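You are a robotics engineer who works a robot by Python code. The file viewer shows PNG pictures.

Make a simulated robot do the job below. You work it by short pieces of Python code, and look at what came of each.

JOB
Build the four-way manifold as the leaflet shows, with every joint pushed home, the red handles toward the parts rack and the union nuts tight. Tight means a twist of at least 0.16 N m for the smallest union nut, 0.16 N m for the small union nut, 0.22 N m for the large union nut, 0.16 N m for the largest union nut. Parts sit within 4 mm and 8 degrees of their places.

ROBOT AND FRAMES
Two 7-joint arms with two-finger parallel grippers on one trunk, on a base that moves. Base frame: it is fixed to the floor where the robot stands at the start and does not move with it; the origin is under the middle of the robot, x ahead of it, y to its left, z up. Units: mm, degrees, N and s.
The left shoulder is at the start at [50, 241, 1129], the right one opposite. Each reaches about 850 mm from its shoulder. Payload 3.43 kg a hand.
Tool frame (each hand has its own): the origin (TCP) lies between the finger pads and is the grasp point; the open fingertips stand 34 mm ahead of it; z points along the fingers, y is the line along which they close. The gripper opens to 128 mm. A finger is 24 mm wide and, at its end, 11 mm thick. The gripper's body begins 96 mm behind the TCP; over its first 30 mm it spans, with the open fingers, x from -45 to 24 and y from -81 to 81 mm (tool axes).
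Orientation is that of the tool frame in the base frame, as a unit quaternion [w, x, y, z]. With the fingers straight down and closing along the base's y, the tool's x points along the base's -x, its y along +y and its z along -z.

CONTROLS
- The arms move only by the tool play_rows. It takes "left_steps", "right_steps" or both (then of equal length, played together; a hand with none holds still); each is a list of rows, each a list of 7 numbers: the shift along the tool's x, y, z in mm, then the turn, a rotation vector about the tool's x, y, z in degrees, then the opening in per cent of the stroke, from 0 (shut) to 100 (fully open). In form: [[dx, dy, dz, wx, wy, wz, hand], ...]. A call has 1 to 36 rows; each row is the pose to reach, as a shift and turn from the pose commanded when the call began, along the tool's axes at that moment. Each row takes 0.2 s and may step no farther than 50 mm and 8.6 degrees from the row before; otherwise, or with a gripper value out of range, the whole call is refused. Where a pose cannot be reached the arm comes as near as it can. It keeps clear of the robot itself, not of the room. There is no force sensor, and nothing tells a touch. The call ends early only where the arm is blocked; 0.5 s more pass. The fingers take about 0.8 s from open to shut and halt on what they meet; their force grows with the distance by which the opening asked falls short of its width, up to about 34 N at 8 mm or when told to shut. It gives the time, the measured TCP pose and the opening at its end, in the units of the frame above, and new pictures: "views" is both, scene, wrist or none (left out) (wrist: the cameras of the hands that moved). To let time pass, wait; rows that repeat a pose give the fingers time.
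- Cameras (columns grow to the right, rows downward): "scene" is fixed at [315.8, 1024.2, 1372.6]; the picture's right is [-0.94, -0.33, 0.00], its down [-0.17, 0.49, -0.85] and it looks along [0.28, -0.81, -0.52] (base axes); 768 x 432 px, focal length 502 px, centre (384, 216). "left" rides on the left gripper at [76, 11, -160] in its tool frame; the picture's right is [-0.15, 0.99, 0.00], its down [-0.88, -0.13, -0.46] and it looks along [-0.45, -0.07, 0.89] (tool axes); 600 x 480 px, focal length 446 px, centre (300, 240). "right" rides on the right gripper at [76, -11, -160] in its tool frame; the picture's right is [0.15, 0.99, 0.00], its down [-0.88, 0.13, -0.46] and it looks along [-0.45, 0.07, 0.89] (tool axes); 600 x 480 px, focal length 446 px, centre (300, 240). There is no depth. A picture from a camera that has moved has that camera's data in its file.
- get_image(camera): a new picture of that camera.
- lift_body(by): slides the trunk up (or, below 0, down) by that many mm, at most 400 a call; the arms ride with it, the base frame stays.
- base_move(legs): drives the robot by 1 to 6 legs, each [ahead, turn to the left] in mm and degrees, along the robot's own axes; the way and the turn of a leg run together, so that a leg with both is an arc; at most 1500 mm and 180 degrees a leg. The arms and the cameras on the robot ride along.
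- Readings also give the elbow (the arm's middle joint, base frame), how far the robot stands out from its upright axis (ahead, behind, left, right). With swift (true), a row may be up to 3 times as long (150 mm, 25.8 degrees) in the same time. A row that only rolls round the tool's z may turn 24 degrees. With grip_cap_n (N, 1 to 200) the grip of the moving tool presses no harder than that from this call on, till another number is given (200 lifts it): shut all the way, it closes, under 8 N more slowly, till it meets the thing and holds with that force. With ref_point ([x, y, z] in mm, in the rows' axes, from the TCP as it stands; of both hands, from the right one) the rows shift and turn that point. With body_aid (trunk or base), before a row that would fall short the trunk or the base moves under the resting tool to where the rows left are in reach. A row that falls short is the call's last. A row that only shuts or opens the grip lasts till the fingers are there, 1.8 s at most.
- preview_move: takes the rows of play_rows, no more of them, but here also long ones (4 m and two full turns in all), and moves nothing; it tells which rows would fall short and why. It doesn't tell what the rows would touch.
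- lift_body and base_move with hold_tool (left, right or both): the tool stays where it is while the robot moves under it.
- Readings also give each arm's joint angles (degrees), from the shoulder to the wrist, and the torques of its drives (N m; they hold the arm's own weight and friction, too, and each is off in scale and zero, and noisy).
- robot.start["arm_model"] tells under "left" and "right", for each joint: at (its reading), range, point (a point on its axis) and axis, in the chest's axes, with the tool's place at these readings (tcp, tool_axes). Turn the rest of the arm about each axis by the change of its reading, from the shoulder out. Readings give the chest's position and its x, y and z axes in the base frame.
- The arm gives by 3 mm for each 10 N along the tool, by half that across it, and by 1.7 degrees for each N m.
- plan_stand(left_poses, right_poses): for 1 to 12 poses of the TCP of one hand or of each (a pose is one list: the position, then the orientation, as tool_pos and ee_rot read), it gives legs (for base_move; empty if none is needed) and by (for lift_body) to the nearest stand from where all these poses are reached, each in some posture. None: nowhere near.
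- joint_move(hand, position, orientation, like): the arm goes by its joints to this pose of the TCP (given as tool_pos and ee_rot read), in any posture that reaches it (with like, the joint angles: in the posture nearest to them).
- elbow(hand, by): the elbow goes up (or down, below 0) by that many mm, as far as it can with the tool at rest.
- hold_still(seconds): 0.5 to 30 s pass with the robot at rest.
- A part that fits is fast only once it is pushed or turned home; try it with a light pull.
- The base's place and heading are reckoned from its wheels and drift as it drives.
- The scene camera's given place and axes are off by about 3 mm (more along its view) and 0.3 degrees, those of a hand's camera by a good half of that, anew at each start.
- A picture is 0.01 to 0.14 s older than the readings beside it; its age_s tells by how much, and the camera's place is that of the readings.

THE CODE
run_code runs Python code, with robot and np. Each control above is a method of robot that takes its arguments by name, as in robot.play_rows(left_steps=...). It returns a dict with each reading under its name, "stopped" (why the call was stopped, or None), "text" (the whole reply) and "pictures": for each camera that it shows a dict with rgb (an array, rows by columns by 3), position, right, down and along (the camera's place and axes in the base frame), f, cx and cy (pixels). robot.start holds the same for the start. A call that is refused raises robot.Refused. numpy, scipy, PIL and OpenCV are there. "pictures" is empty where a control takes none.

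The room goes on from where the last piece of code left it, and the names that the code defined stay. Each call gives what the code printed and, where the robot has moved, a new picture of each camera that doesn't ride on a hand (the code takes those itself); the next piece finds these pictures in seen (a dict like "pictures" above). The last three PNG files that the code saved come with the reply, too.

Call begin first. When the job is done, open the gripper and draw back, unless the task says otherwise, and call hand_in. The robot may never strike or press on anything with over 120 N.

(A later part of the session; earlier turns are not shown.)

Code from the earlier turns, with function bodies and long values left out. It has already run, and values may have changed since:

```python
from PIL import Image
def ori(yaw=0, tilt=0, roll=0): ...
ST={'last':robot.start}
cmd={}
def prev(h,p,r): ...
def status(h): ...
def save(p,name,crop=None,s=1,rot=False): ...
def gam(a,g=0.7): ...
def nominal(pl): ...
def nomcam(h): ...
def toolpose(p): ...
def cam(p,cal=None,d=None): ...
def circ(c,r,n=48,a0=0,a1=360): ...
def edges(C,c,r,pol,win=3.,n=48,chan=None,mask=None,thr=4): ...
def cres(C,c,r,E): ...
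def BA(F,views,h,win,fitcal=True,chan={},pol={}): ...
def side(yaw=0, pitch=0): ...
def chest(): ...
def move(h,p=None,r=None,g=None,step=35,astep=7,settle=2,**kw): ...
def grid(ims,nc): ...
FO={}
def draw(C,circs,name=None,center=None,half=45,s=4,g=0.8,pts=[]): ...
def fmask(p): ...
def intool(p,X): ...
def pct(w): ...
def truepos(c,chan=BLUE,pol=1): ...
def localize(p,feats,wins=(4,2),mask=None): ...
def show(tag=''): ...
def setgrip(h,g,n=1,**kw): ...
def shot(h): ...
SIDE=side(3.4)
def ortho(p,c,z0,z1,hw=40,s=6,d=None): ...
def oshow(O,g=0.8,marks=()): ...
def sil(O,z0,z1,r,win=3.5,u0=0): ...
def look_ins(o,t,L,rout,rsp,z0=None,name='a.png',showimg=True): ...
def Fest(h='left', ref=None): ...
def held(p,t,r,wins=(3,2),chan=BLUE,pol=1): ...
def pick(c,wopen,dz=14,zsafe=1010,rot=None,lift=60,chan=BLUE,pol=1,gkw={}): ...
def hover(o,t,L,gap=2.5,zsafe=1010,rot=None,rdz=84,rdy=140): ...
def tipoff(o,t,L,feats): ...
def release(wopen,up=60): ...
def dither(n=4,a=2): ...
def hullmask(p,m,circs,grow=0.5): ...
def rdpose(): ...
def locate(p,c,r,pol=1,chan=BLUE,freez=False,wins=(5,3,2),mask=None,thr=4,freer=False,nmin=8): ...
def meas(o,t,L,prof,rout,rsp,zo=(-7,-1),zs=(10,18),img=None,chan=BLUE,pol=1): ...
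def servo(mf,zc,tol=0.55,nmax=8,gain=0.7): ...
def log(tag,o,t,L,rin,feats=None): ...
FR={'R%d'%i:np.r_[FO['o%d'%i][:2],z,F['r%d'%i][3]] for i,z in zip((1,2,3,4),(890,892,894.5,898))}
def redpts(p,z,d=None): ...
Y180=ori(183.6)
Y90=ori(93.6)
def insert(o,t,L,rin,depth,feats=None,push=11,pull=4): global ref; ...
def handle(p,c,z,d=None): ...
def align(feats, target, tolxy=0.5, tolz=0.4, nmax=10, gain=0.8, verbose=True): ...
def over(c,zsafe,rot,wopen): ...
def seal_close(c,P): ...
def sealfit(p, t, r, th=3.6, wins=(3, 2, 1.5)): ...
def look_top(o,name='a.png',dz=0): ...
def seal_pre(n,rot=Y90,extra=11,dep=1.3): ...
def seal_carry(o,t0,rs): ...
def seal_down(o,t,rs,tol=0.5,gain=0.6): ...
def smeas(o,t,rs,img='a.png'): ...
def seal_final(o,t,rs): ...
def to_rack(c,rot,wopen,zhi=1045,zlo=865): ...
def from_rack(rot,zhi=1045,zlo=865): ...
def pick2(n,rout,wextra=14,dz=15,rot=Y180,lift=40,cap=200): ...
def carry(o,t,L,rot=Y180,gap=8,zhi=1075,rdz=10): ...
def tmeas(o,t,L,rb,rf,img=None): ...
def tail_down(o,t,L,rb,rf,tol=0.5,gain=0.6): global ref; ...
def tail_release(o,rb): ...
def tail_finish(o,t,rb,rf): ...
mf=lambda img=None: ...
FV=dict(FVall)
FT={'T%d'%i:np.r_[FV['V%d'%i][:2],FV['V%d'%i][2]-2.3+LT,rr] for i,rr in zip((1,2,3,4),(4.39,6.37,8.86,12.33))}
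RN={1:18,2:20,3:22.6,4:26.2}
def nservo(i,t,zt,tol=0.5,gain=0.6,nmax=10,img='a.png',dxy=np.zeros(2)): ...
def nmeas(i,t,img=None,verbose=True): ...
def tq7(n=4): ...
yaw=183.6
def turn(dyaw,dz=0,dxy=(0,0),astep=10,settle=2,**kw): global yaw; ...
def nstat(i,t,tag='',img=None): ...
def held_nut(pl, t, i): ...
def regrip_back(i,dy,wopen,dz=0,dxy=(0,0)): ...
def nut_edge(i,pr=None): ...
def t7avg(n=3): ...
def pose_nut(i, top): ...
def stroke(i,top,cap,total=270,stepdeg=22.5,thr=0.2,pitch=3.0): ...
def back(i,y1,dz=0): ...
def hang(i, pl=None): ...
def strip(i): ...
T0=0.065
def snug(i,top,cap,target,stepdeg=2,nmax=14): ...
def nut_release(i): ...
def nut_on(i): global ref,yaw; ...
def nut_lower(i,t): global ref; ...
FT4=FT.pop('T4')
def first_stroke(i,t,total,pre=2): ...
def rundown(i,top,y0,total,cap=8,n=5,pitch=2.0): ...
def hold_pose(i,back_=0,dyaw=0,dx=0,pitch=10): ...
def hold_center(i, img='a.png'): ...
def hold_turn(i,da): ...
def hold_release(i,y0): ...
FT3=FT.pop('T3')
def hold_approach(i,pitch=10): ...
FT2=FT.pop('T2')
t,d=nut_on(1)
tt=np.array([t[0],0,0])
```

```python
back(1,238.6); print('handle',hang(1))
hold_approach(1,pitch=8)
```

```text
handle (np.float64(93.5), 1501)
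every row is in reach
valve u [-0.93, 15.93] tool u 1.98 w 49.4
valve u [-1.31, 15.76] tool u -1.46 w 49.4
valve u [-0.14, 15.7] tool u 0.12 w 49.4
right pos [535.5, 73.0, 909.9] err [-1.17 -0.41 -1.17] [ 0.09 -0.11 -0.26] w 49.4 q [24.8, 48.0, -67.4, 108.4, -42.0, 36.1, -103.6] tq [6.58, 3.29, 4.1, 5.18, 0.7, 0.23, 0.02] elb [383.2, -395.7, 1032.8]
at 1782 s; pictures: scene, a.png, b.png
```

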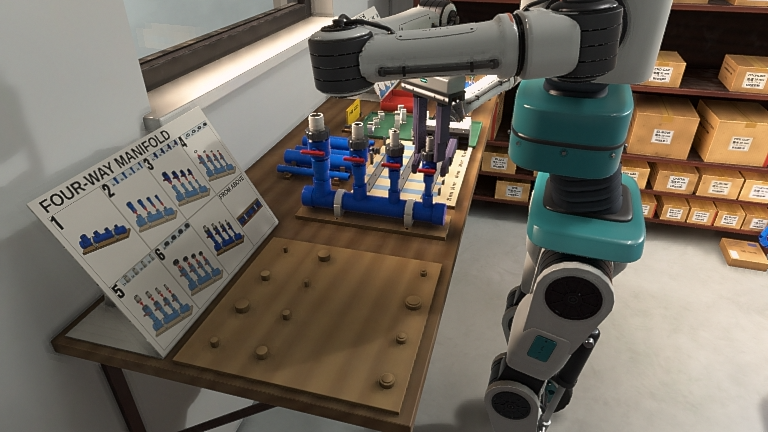

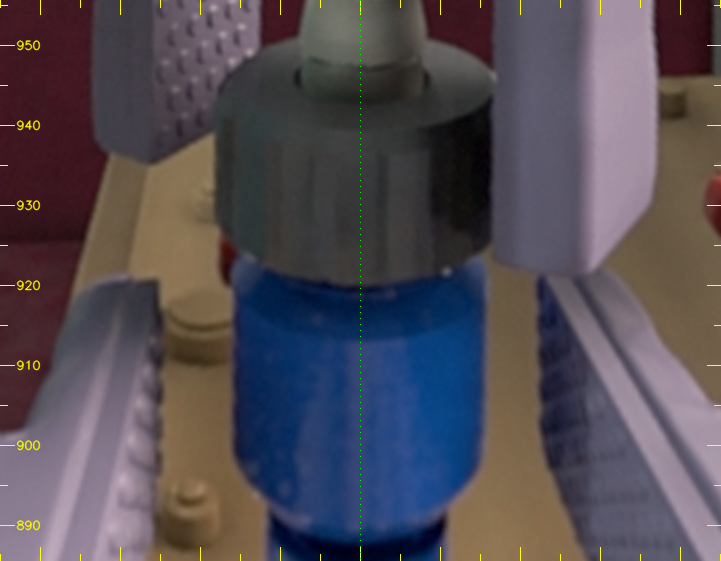

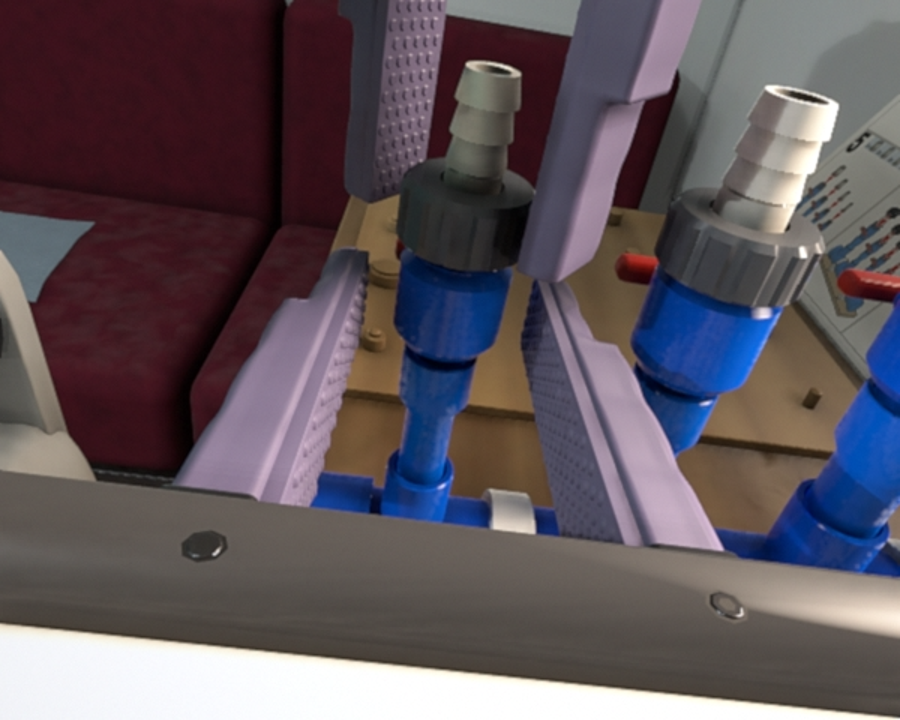

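```python
move('right',cmd['right'][0]+[0.7,0,0]); hold_center(1,None)
setgrip('right',0,grip_cap_n=200); setgrip('right',0,n=2); status('right'); print('handle',hang(1))
top=8.8
for k in range(3):
    done,hit=stroke(1,top,22,total=200,thr=0.13,stepdeg=10,pitch=2.5); top-=2.5*done/360
    if hit: break
    back(1,238.6); print('handle',hang(1)); top=max(top,7.2)
print(hit,yaw,top); save(shot('right'),'b.png',s=1.5)
```

```text
valve u [-1.25, 15.81] tool u -0.03 w 49.4
right pos [535.9, 72.7, 910.8] err [-1.47 -0.71 -0.27] [ 0.09 -0.18  0.32] w 30.9 q [25.2, 47.7, -67.5, 107.9, -42.0, 36.9, -103.4] tq [7.33, 3.77, 4.63, 4.68, 0.62, -0.18, 0.06] elb [383.4, -391.4, 1032.0]
handle (np.float64(94.0), 1499)
stroke 200 [0.07, 0.09, 0.09, 0.07, 0.06, 0.07, 0.01, -0.04, -0.01, 0.04, 0.07, 0.01, 0.01, -0.01, 0.01, 0.07, 0.01, 0.01, 0.03, 0.07] w 36.0 err (array([-1.46, -0.78, -0.99]), array([0.17, 0.55, 0.19]))
handle (np.float64(93.5), 1543)
stroke 120 [-0.01, 0.04, 0.04, 0.1, 0.07, 0.07, 0.06, 0.07, 0.01, 0.04, 0.1, 0.21] w 35.2 err (array([ 1.35, -0.98, -1.65]), array([-0.3 ,  0.18,  0.47]))
True 118.6 6.577777777777778
at 1828 s; pictures: scene, b.png
```

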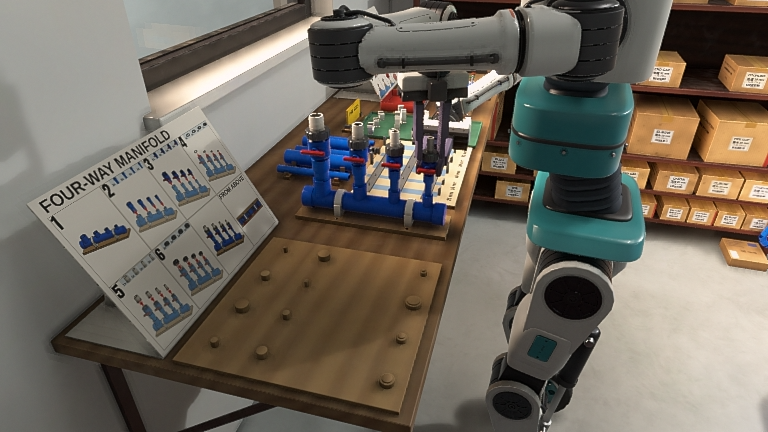

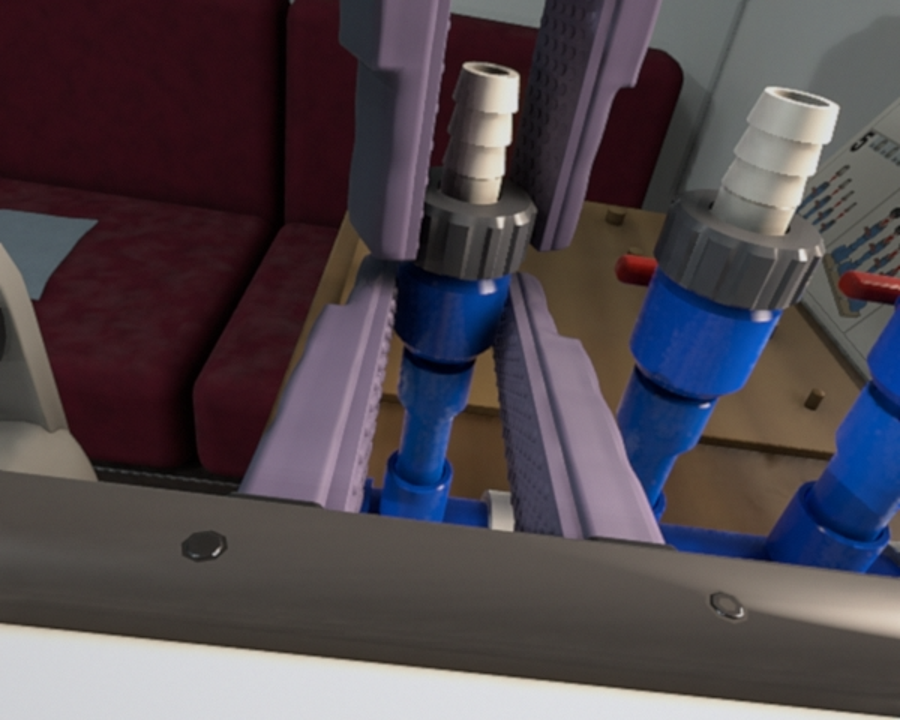

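```python
turn(0.5,astep=1); back(1,240.6); print('zero',t7avg(8))
print(snug(1,7.2,200,0.32,stepdeg=2,nmax=14)); status('right')
```

```text
zero 0.05875000000000001
gripped tau 0.010 w 35.3 (np.float64(93.0), 1544)
yaw 238.6 tau 0.223 w 35.3 j7 163.5 (np.float64(93.5), 1534)
yaw 236.6 tau 0.243 w 35.3 j7 161.2 (np.float64(93.0), 1542)
yaw 234.6 tau 0.267 w 35.3 j7 159.2 (np.float64(94.0), 1530)
yaw 232.6 tau 0.211 w 35.2 j7 157.2 (np.float64(94.0), 1549)
yaw 230.6 tau 0.225 w 35.2 j7 155.1 (np.float64(93.0), 1521)
yaw 228.6 tau 0.283 w 35.2 j7 153.3 (np.float64(93.0), 1506)
yaw 226.6 tau 0.283 w 35.2 j7 151.1 (np.float64(93.0), 1470)
yaw 224.6 tau 0.641 w 35.2 j7 149.7 (np.float64(93.0), 1461)
0.641
right pos [536.0, 72.9, 910.4] err [-1.37 -0.51 -0.67] [-0.33  0.27 -0.46] w 30.3 q [25.1, 48.0, -67.8, 108.5, -42.4, 35.6, -102.7] tq [9.13, 2.89, 6.2, 5.56, 0.99, -0.47, -0.09] elb [381.1, -395.8, 1034.6]
at 1862 s; pictures: scene, a.png
```

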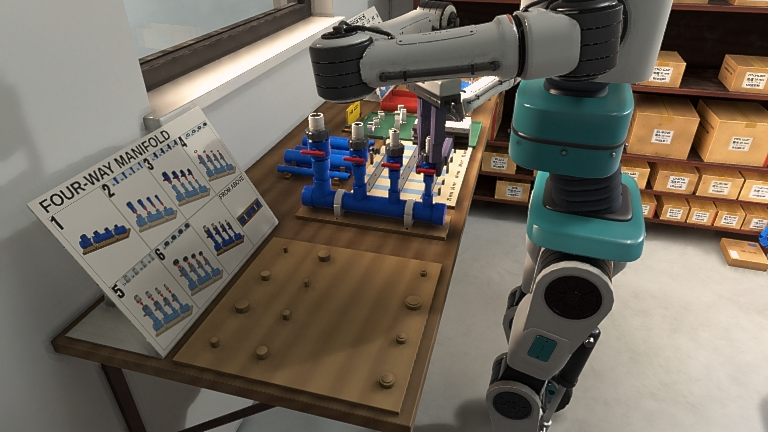

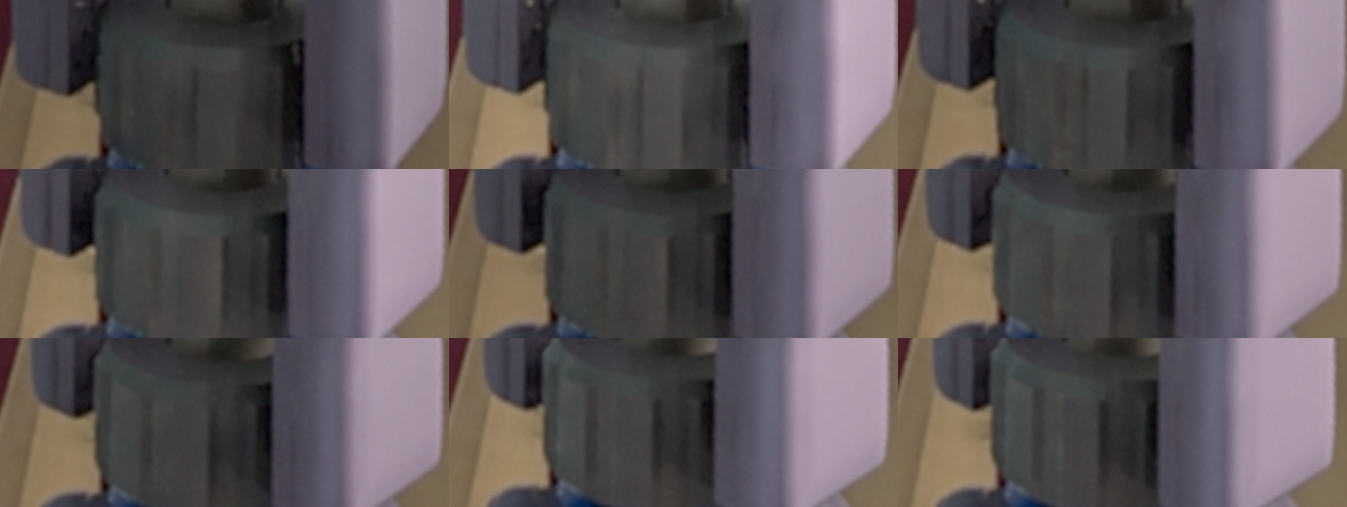

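```python
turn(0.7,astep=1)
hold_release(1,240.6)
nut_release(1)
move('right',[665,-95,1010],SIDE)
XV={}
move('left',[590,105,1075],Y180,g=100,grip_cap_n=200); XV['d']=shot('left')
move('left',[590,125,1075],ori(100)); XV['c']=shot('left')
move('left',[735,135,1075],ori(100)); XV['b']=shot('left')
move('left',[750,112,1075],Y180); XV['a']=shot('left')
move('left',[725,125,1075],ori(255)); XV['f']=shot('left')
move('left',[585,115,1075],ori(245)); XV['e']=shot('left')
FT0={'T1':FT['T1'],'T2':FT2,'T3':FT3,'T4':FT4}; FX={k:v.copy() for k,v in FT0.items()}
for win in (4,2,1.5): print(BA(FX,list(XV.values()),'left',win,fitcal=False))
for i in (1,2,3,4): print('tail',i,'vs before',FX['T%d'%i][:3]-FT0['T%d'%i][:3],'vs outlet',FX['T%d'%i][:3]-FO['o%d'%i][:3])
for n,dz,ks in (('V1',26,'e'),('V2',28,'e'),('V3',31,'f'),('V4',36,'f')):
    for k in ks: print(n,k,handle(XV[k],FV[n],FV[n][2]-dz,XV[k]['d']))
pr=shot('right'); save(pr,'a.png',s=2); Image.fromarray(grid([XV[k]['rgb'][:370] for k in 'efcb'],2)).save('b.png')
```

```text
handle (np.float64(93.0), 1555)
handle free (np.float64(93.0), 1559)
tail [0.21 0.82 0.  ] 72 0.26 edge (-13.38, 31.75) handle (np.float64(93.0), 1076)
(15, np.float64(0.16093538603629526), array([2.  , 2.  , 2.  , 0.25, 0.25, 0.25, 0.5 ]))
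(15, np.float64(0.1613026688990836), array([2.  , 2.  , 2.  , 0.25, 0.25, 0.25, 0.5 ]))
(15, np.float64(0.1614015754817084), array([2.  , 2.  , 2.  , 0.25, 0.25, 0.25, 0.5 ]))
tail 1 vs before [ 0.43  0.77 -0.27] vs outlet [  0.28  -0.26 133.76]
tail 2 vs before [ 0.06  0.53 -1.03] vs outlet [ -0.01  -0.92 137.26]
tail 3 vs before [ 0.05 -0.1  -0.81] vs outlet [  0.55  -0.75 142.62]
tail 4 vs before [ 2.3   0.99 -0.09] vs outlet [  2.19   0.63 151.01]
V1 e (93.1, 38.6, 11.2, array([-1.2, 27. ]), 654)
V2 e (93.2, 41.4, 10.2, array([-1.2, 28.7]), 856)
V3 f (92.6, 46.7, 10.0, array([-1.3, 30.9]), 877)
V4 f (92.6, 53.9, 10.7, array([-0.6, 34.8]), 1308)
at 1891 s; pictures: scene, a.png, b.png
```

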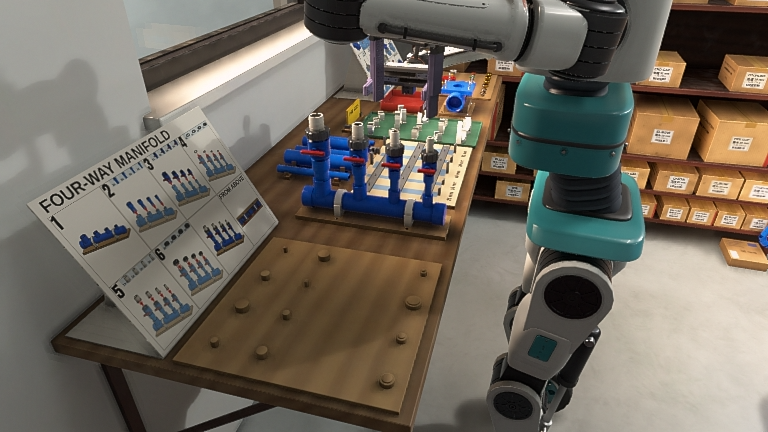

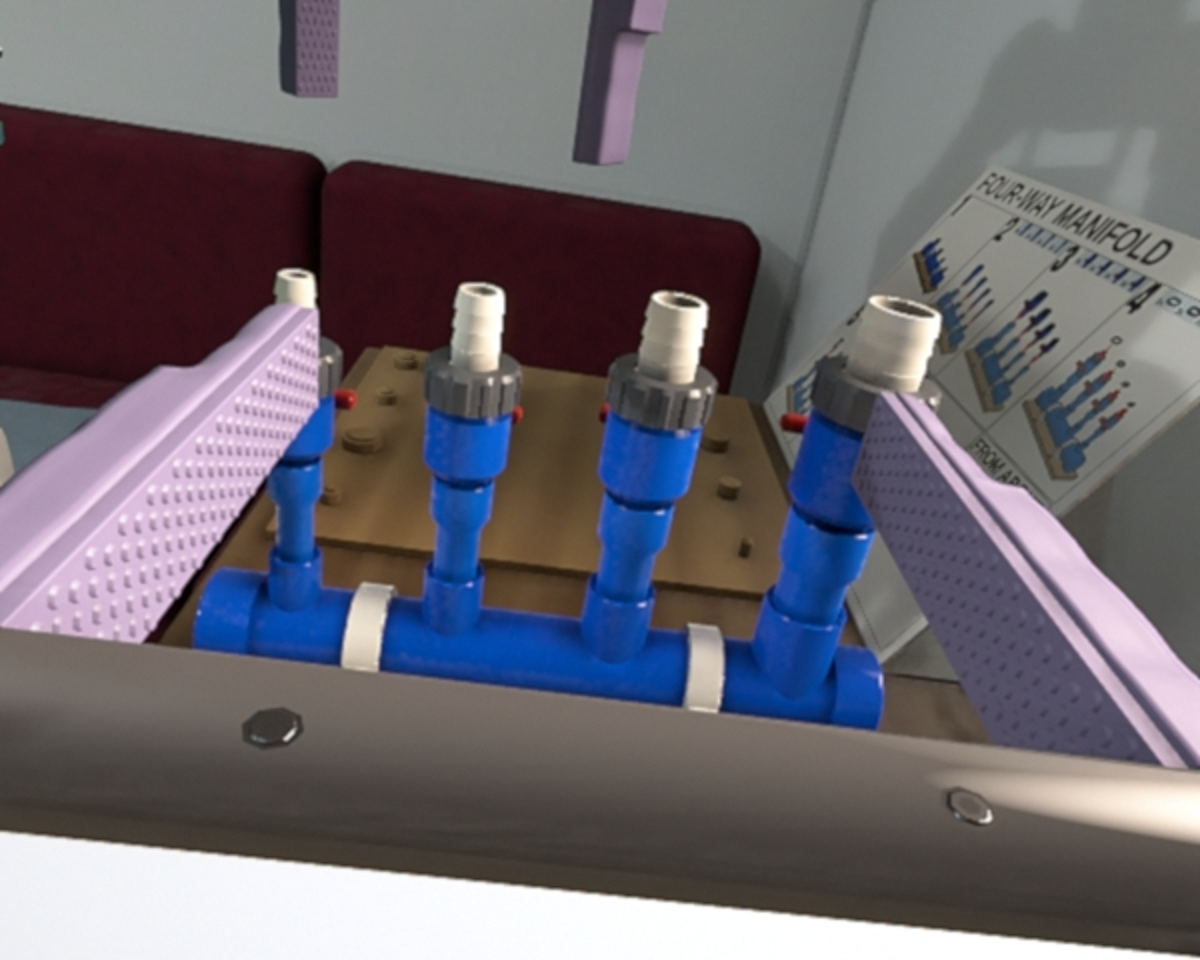

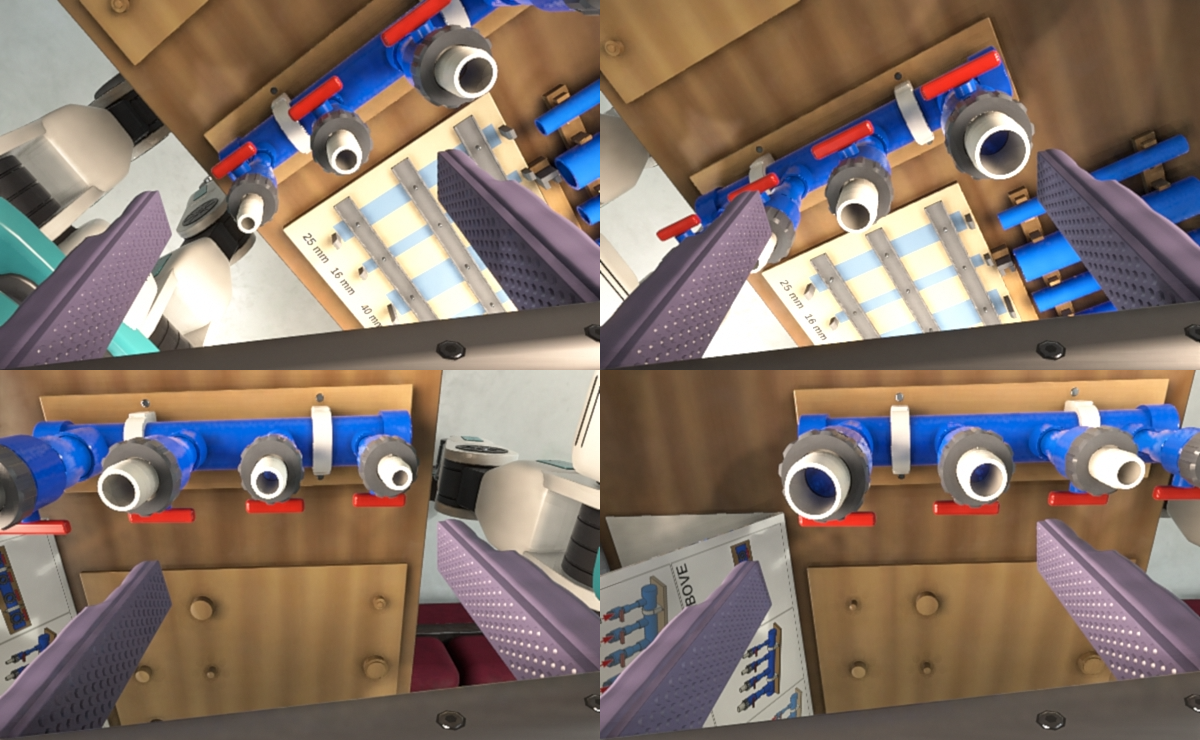

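```python
move('left',[600,200,1090],Y180)
ims=[]
for i in (4,3,2,1):
    V=FV['V%d'%i]; move('right',[V[0]+15,V[1]-125,V[2]-5],SIDE); pr=shot('right')
    O=ortho(pr,V,815,1010,s=5,hw=34); ims.append(oshow(O,g=0.8)); T=FX['T%d'%i]; rb={1:8,2:10,3:12.5,4:16}[i]
    print(i,'outlet',sil(O,FO['o%d'%i][2]-8,FO['o%d'%i][2]-2,FO['o%d'%i][3]+3.9),'valve',sil(O,V[2]-38,V[2]-30,V[3]+5),'nut',sil(O,V[2]-5,V[2]+3,RN[i]),'tail low',sil(O,V[2]+16,V[2]+20,rb),'tail top',sil(O,T[2]-6,T[2]-2,rb))
Image.fromarray(np.hstack(ims[::-1])).save('a.png')
```

```text
4 outlet (np.float64(-1.36), np.float64(20.12)) valve (np.float64(-0.36), np.float64(24.25)) nut (np.float64(0.85), np.float64(26.62)) tail low (np.float64(1.42), np.float64(15.97)) tail top (np.float64(1.81), np.float64(15.74))
3 outlet (np.float64(-0.72), np.float64(16.67)) valve (np.float64(-0.47), np.float64(20.86)) nut (np.float64(-0.32), np.float64(23.4)) tail low (np.float64(0.06), np.float64(12.36)) tail top (np.float64(0.31), np.float64(12.45))
2 outlet (np.float64(-1.78), np.float64(14.03)) valve (np.float64(-1.63), np.float64(18.2)) nut (np.float64(-1.14), np.float64(20.43)) tail low (np.float64(-1.34), np.float64(9.81)) tail top (np.float64(-1.37), np.float64(9.88))
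1 outlet (np.float64(-0.62), np.float64(11.82)) valve (np.float64(-0.38), np.float64(15.86)) nut (np.float64(-0.34), np.float64(18.63)) tail low (np.float64(0.09), np.float64(8.05)) tail top (np.float64(0.21), np.float64(8.05))
at 1899 s; pictures: scene, a.png
```

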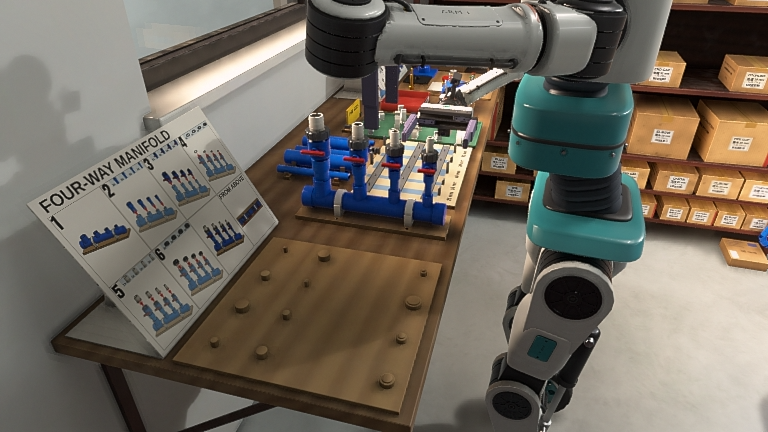

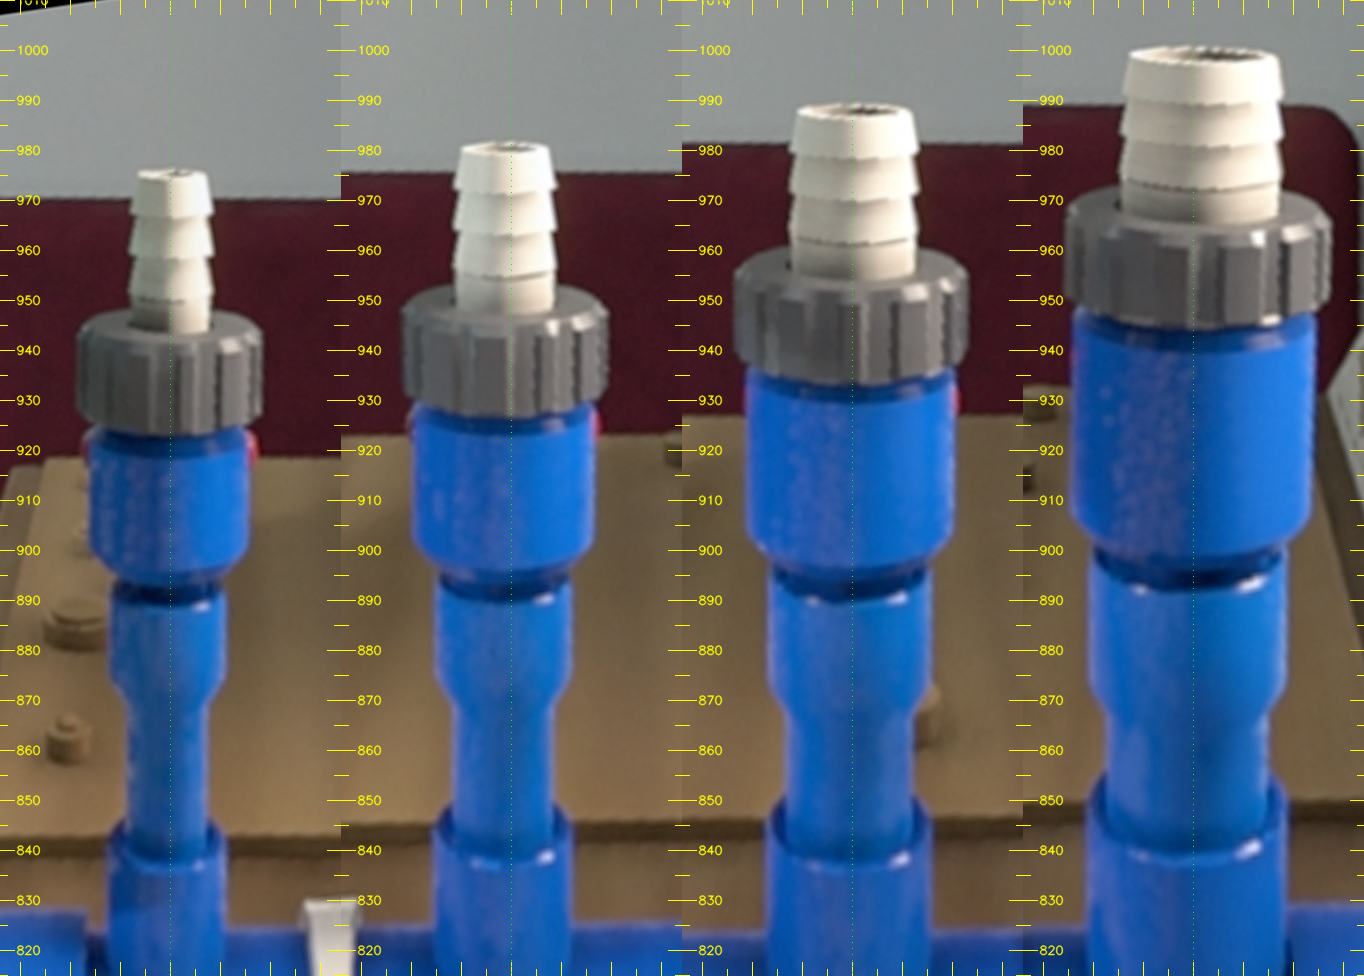

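```python
import inspect
print(cmd)
print(FO,FR,FV,FX,RN)
im=robot.get_image(camera='scene')
from PIL import Image
Image.fromarray(im['pictures']['scene']['rgb']).resize((1536,864)).save('/tmp/scene_now.png')
```

```text
{'left': (array([ 600.,  200., 1090.]), Rotation.from_matrix(array([[ 1.  ,  0.06, -0.  ],
                            [ 0.06, -1.  ,  0.  ],
                            [ 0.  , -0.  , -1.  ]]))), 'right': (array([549.55, -29.84, 930.66]), Rotation.from_matrix(array([[ 0.  ,  1.  , -0.06],
                            [ 0.  ,  0.06,  1.  ],
                            [ 1.  , -0.  ,  0.  ]])))}
{'o1': array([534.75,  95.72, 839.41,   8.29]), 'o2': array([609.57, 100.31, 841.54,  10.21]), 'o3': array([689.26, 105.3 , 843.99,  12.62]), 'o4': array([779.41, 110.94, 846.78,  16.17])} {'R1': array([534.22,  95.62, 889.34,   8.34]), 'R2': array([609.35, 100.25, 892.12,  10.35]), 'R3': array([689.27, 105.23, 894.19,  12.85]), 'R4': array([779.49, 110.8 , 898.15,  16.38])} {'V1': array([534.55,  95.16, 935.66,  11.03]), 'V2': array([609.45,  99.39, 941.85,  13.02]), 'V3': array([689.41, 105.23, 949.08,  15.61]), 'V4': array([779.27, 110.65, 959.3 ,  19.13])} {'T1': array([535.03,  95.45, 973.17,   4.3 ]), 'T2': array([609.56,  99.39, 978.8 ,   6.28]), 'T3': array([689.81, 104.55, 986.61,   8.75]), 'T4': array([781.59, 111.56, 997.79,  12.24])} {1: 18, 2: 20, 3: 22.6, 4: 26.2}
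at 1899 s; pictures: scene_now.png
```

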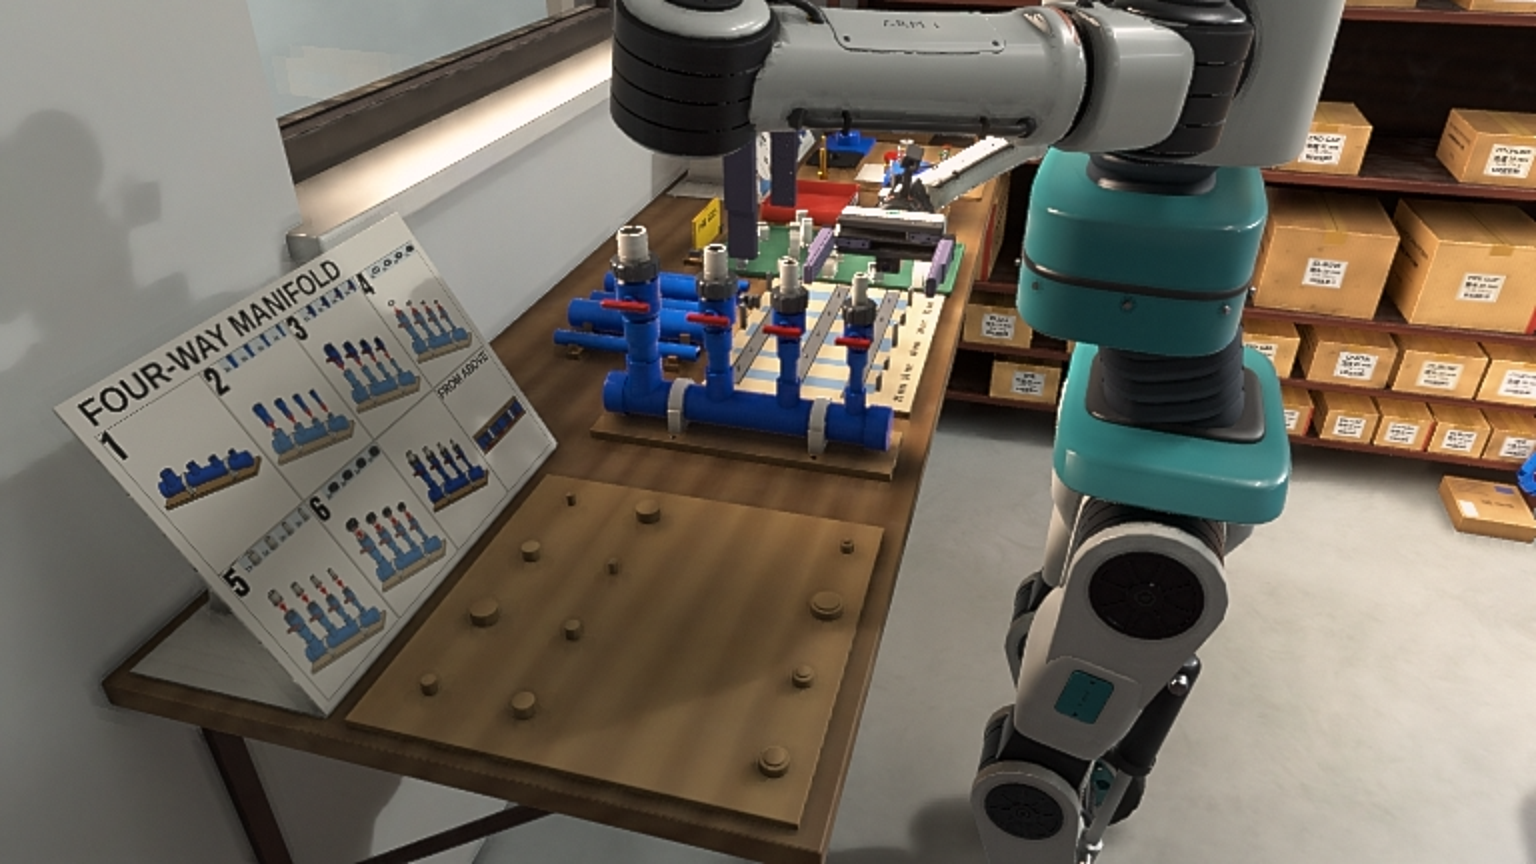

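```python
print(yaw, Y90.as_matrix().round(2), Y180.as_matrix().round(2))
def sideview(i,img=None):
    V=FV['V%d'%i]; o=FO['o%d'%i]; T=FX['T%d'%i]; pr=shot('right')
    O=ortho(pr,o,o[2]-25,T[2]+12,s=5,hw=45)
    return O,pr
# go back first, then along x, in free air
move('right',[550,-75,945],SIDE,step=20,settle=0)
V=FV['V4']; print(prev('right',[V[0]+17,V[1]-170,945],SIDE))
```

```text
241.2 [[ 0.06 -1.    0.  ]
 [-1.   -0.06  0.  ]
 [-0.    0.   -1.  ]] [[ 1.    0.06  0.  ]
 [ 0.06 -1.   -0.  ]
 [-0.    0.   -1.  ]]
every row is in reach
at 1900 s; pictures: scene
```

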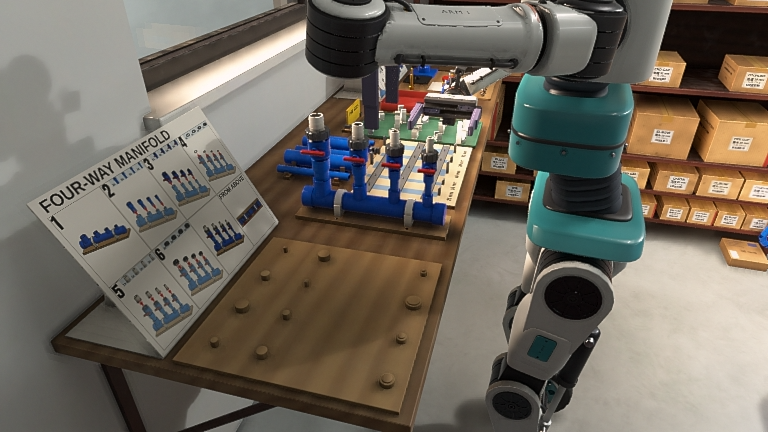

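```python
V=FV['V4']; o=FO['o4']
move('right',[V[0]+15,V[1]-170,972],SIDE,step=25,settle=0)
move('right',[V[0]+15,V[1]-130,960],SIDE,step=15)
def lean4(img='a.png'):
    pr=shot('right'); O=ortho(pr,o,o[2]-25,1010,s=5,hw=45)
    rows=[('outlet',o[2]-12,o[2]-4,o[3]+4.5),('riser',o[2]+5,o[2]+20,16.2),('valve low',V[2]-72,V[2]-62,V[3]+1.5),('valve',V[2]-32,V[2]-24,V[3]+5),('nut',V[2]-6,V[2]+2,RN[4]),('tail',V[2]+14,V[2]+22,16),('tail top',V[2]+26,V[2]+34,16)]
    for n,z0,z1,r in rows: print(n,[float(x) for x in sil(O,z0,z1,r,win=4)])
    Image.fromarray(oshow(O)).save(img); return pr,O
pr,O=lean4(); save(pr,'b.png',s=1.5); status('right')
```

```text
outlet [-1.95, 20.11]
riser [-1.88, 16.3]
valve low [-1.71, 19.91]
valve [-0.72, 24.33]
nut [0.32, 26.68]
tail [0.9, 15.93]
tail top [1.32, 15.82]
right pos [794.3, -20.7, 961.2] err [ 0.03 -1.35  1.2 ] [-0.06 -0.06  0.21] w 127.4 q [53.0, 21.4, -55.4, 34.8, -33.6, 86.1, -107.9] tq [14.33, 1.76, 3.24, 3.79, 1.07, 0.26, 0.08] elb [527.3, -275.7, 1063.7]
at 1903 s; pictures: scene, a.png, b.png
```

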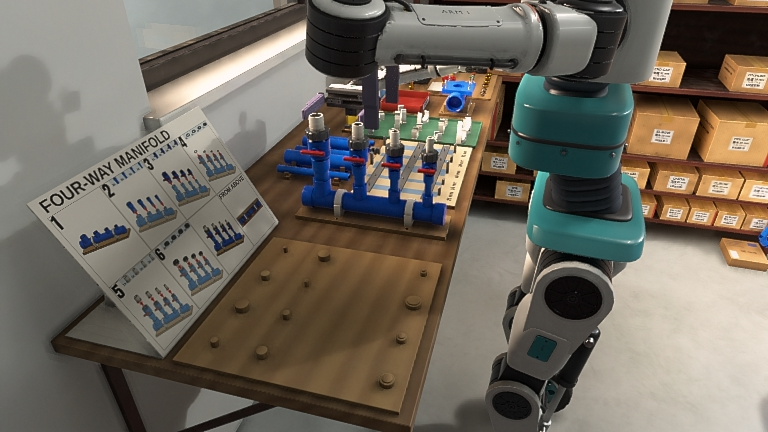

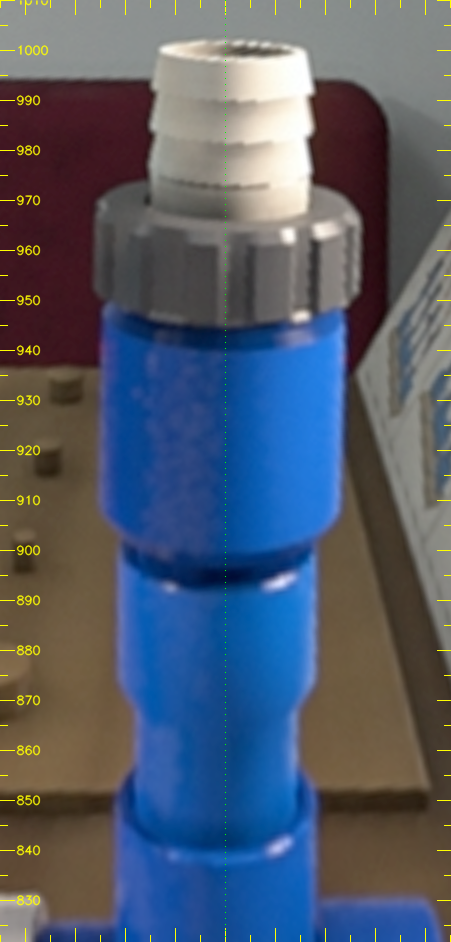

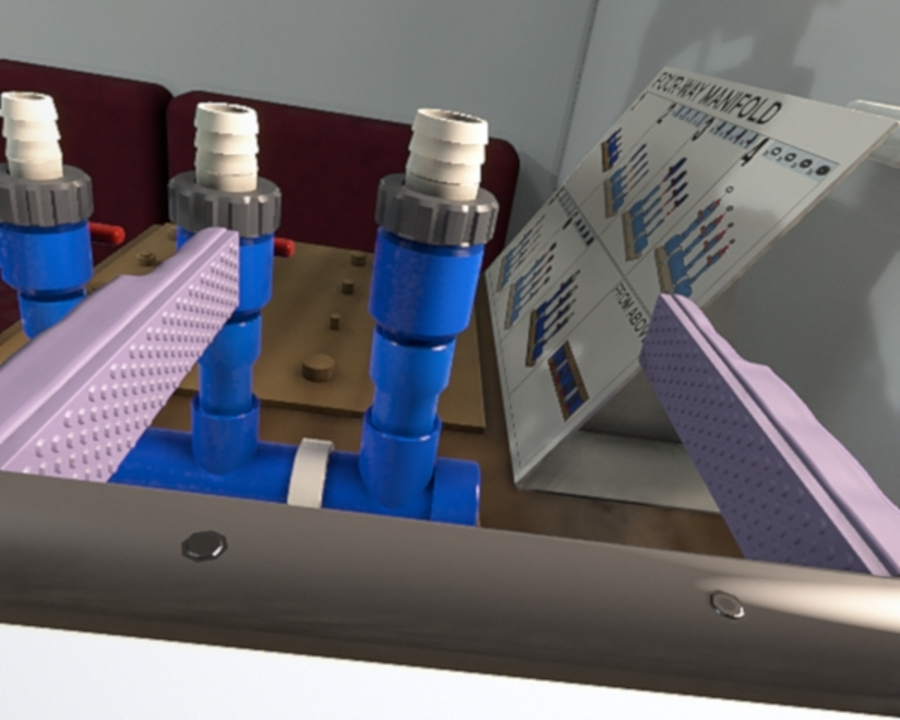

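```python
yaw=183.6
hi=[V[0],V[1],1090]
print(prev('left',hi,Y90))
move('left',[700,160,1090],Y180,step=30,settle=0)
print(prev('left',hi,Y90))
```

```text
every row is in reach
every row is in reach
at 1905 s; pictures: scene
```

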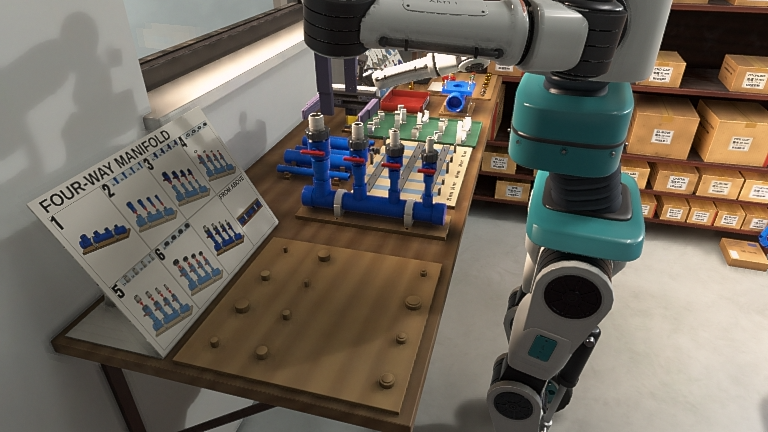

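```python
move('left',[V[0]+1,V[1],1090],Y90,step=25,astep=8); yaw=93.6
setgrip('left',pct(2*RN[4]+14),n=2)
P=shot('left')['T'][0]; print('tool',P, cmd['left'][0])
d=P-np.array([V[0]+1.5,V[1],1090]); d[2]=0
move('left',cmd['left'][0]-d+[0,0,-45],step=12)
pl=shot('left'); print(pl['T'][0]); save(pl,'c.png',s=1.5); save(shot('right'),'b.png',s=1.5); status('left')
```

```text
tool [ 782.33  110.7  1088.22] [ 780.27  110.65 1090.  ]
[ 779.57  112.08 1042.61]
left pos [779.6, 111.9, 1043.0] err [ 0.88  1.31 -2.  ] [0.07 0.25 0.29] w 66.1 q [91.2, 12.2, -83.1, 67.8, -91.5, 97.2, -29.6] tq [17.19, 0.34, 5.93, -0.01, 0.2, 0.1, 0.08] elb [599.5, 349.7, 1242.5]
at 1910 s; pictures: scene, c.png, b.png
```

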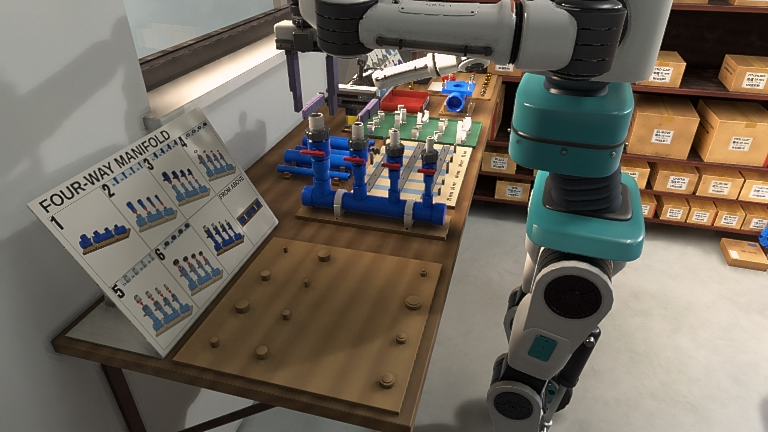

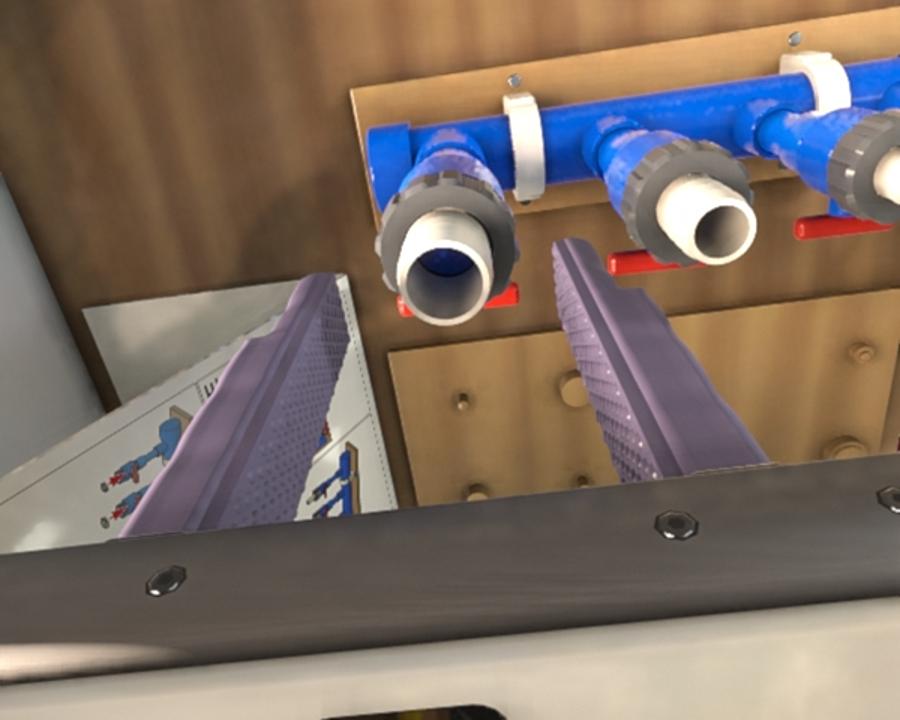

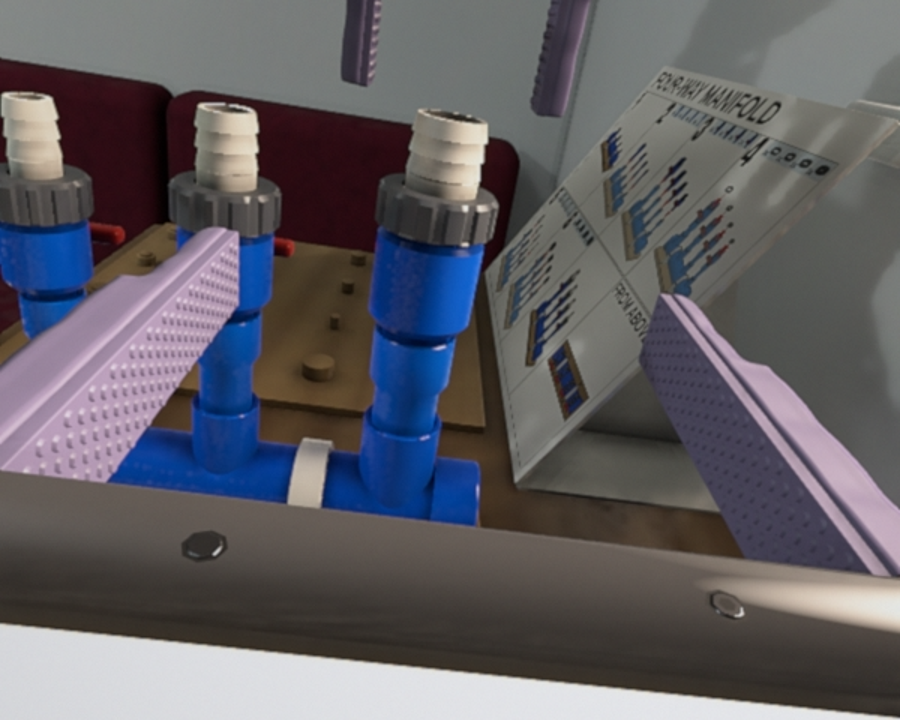

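```python
move('left',cmd['left'][0]+[1,-1,-49],step=6)
pl=shot('left'); print(pl['T'][0]); save(pl,'c.png',s=1.5); status('left')
tq0=np.mean([ (robot.get_image(camera='right'), robot.hold_still(seconds=0.5))[1]['left_joint torques'] for k in range(2)],0)
pr,O=lean4(); save(pr,'b.png',s=1.5)
```

```text
[780.95 110.7  992.52]
left pos [780.4, 110.7, 993.0] err [ 0.68  1.11 -3.  ] [0.07 0.25 0.29] w 66.1 q [86.9, 12.3, -85.3, 68.2, -94.2, 92.7, -29.5] tq [16.48, -0.05, 5.99, 0.31, 0.16, 0.1, 0.09] elb [601.9, 347.2, 1216.6]
outlet [-1.31, 20.11]
riser [-1.25, 16.29]
valve low [-1.07, 19.91]
valve [-0.14, 24.3]
nut [-0.65, 25.18]
tail [1.51, 15.89]
tail top [1.77, 15.65]
at 1914 s; pictures: scene, c.png, a.png, b.png
```

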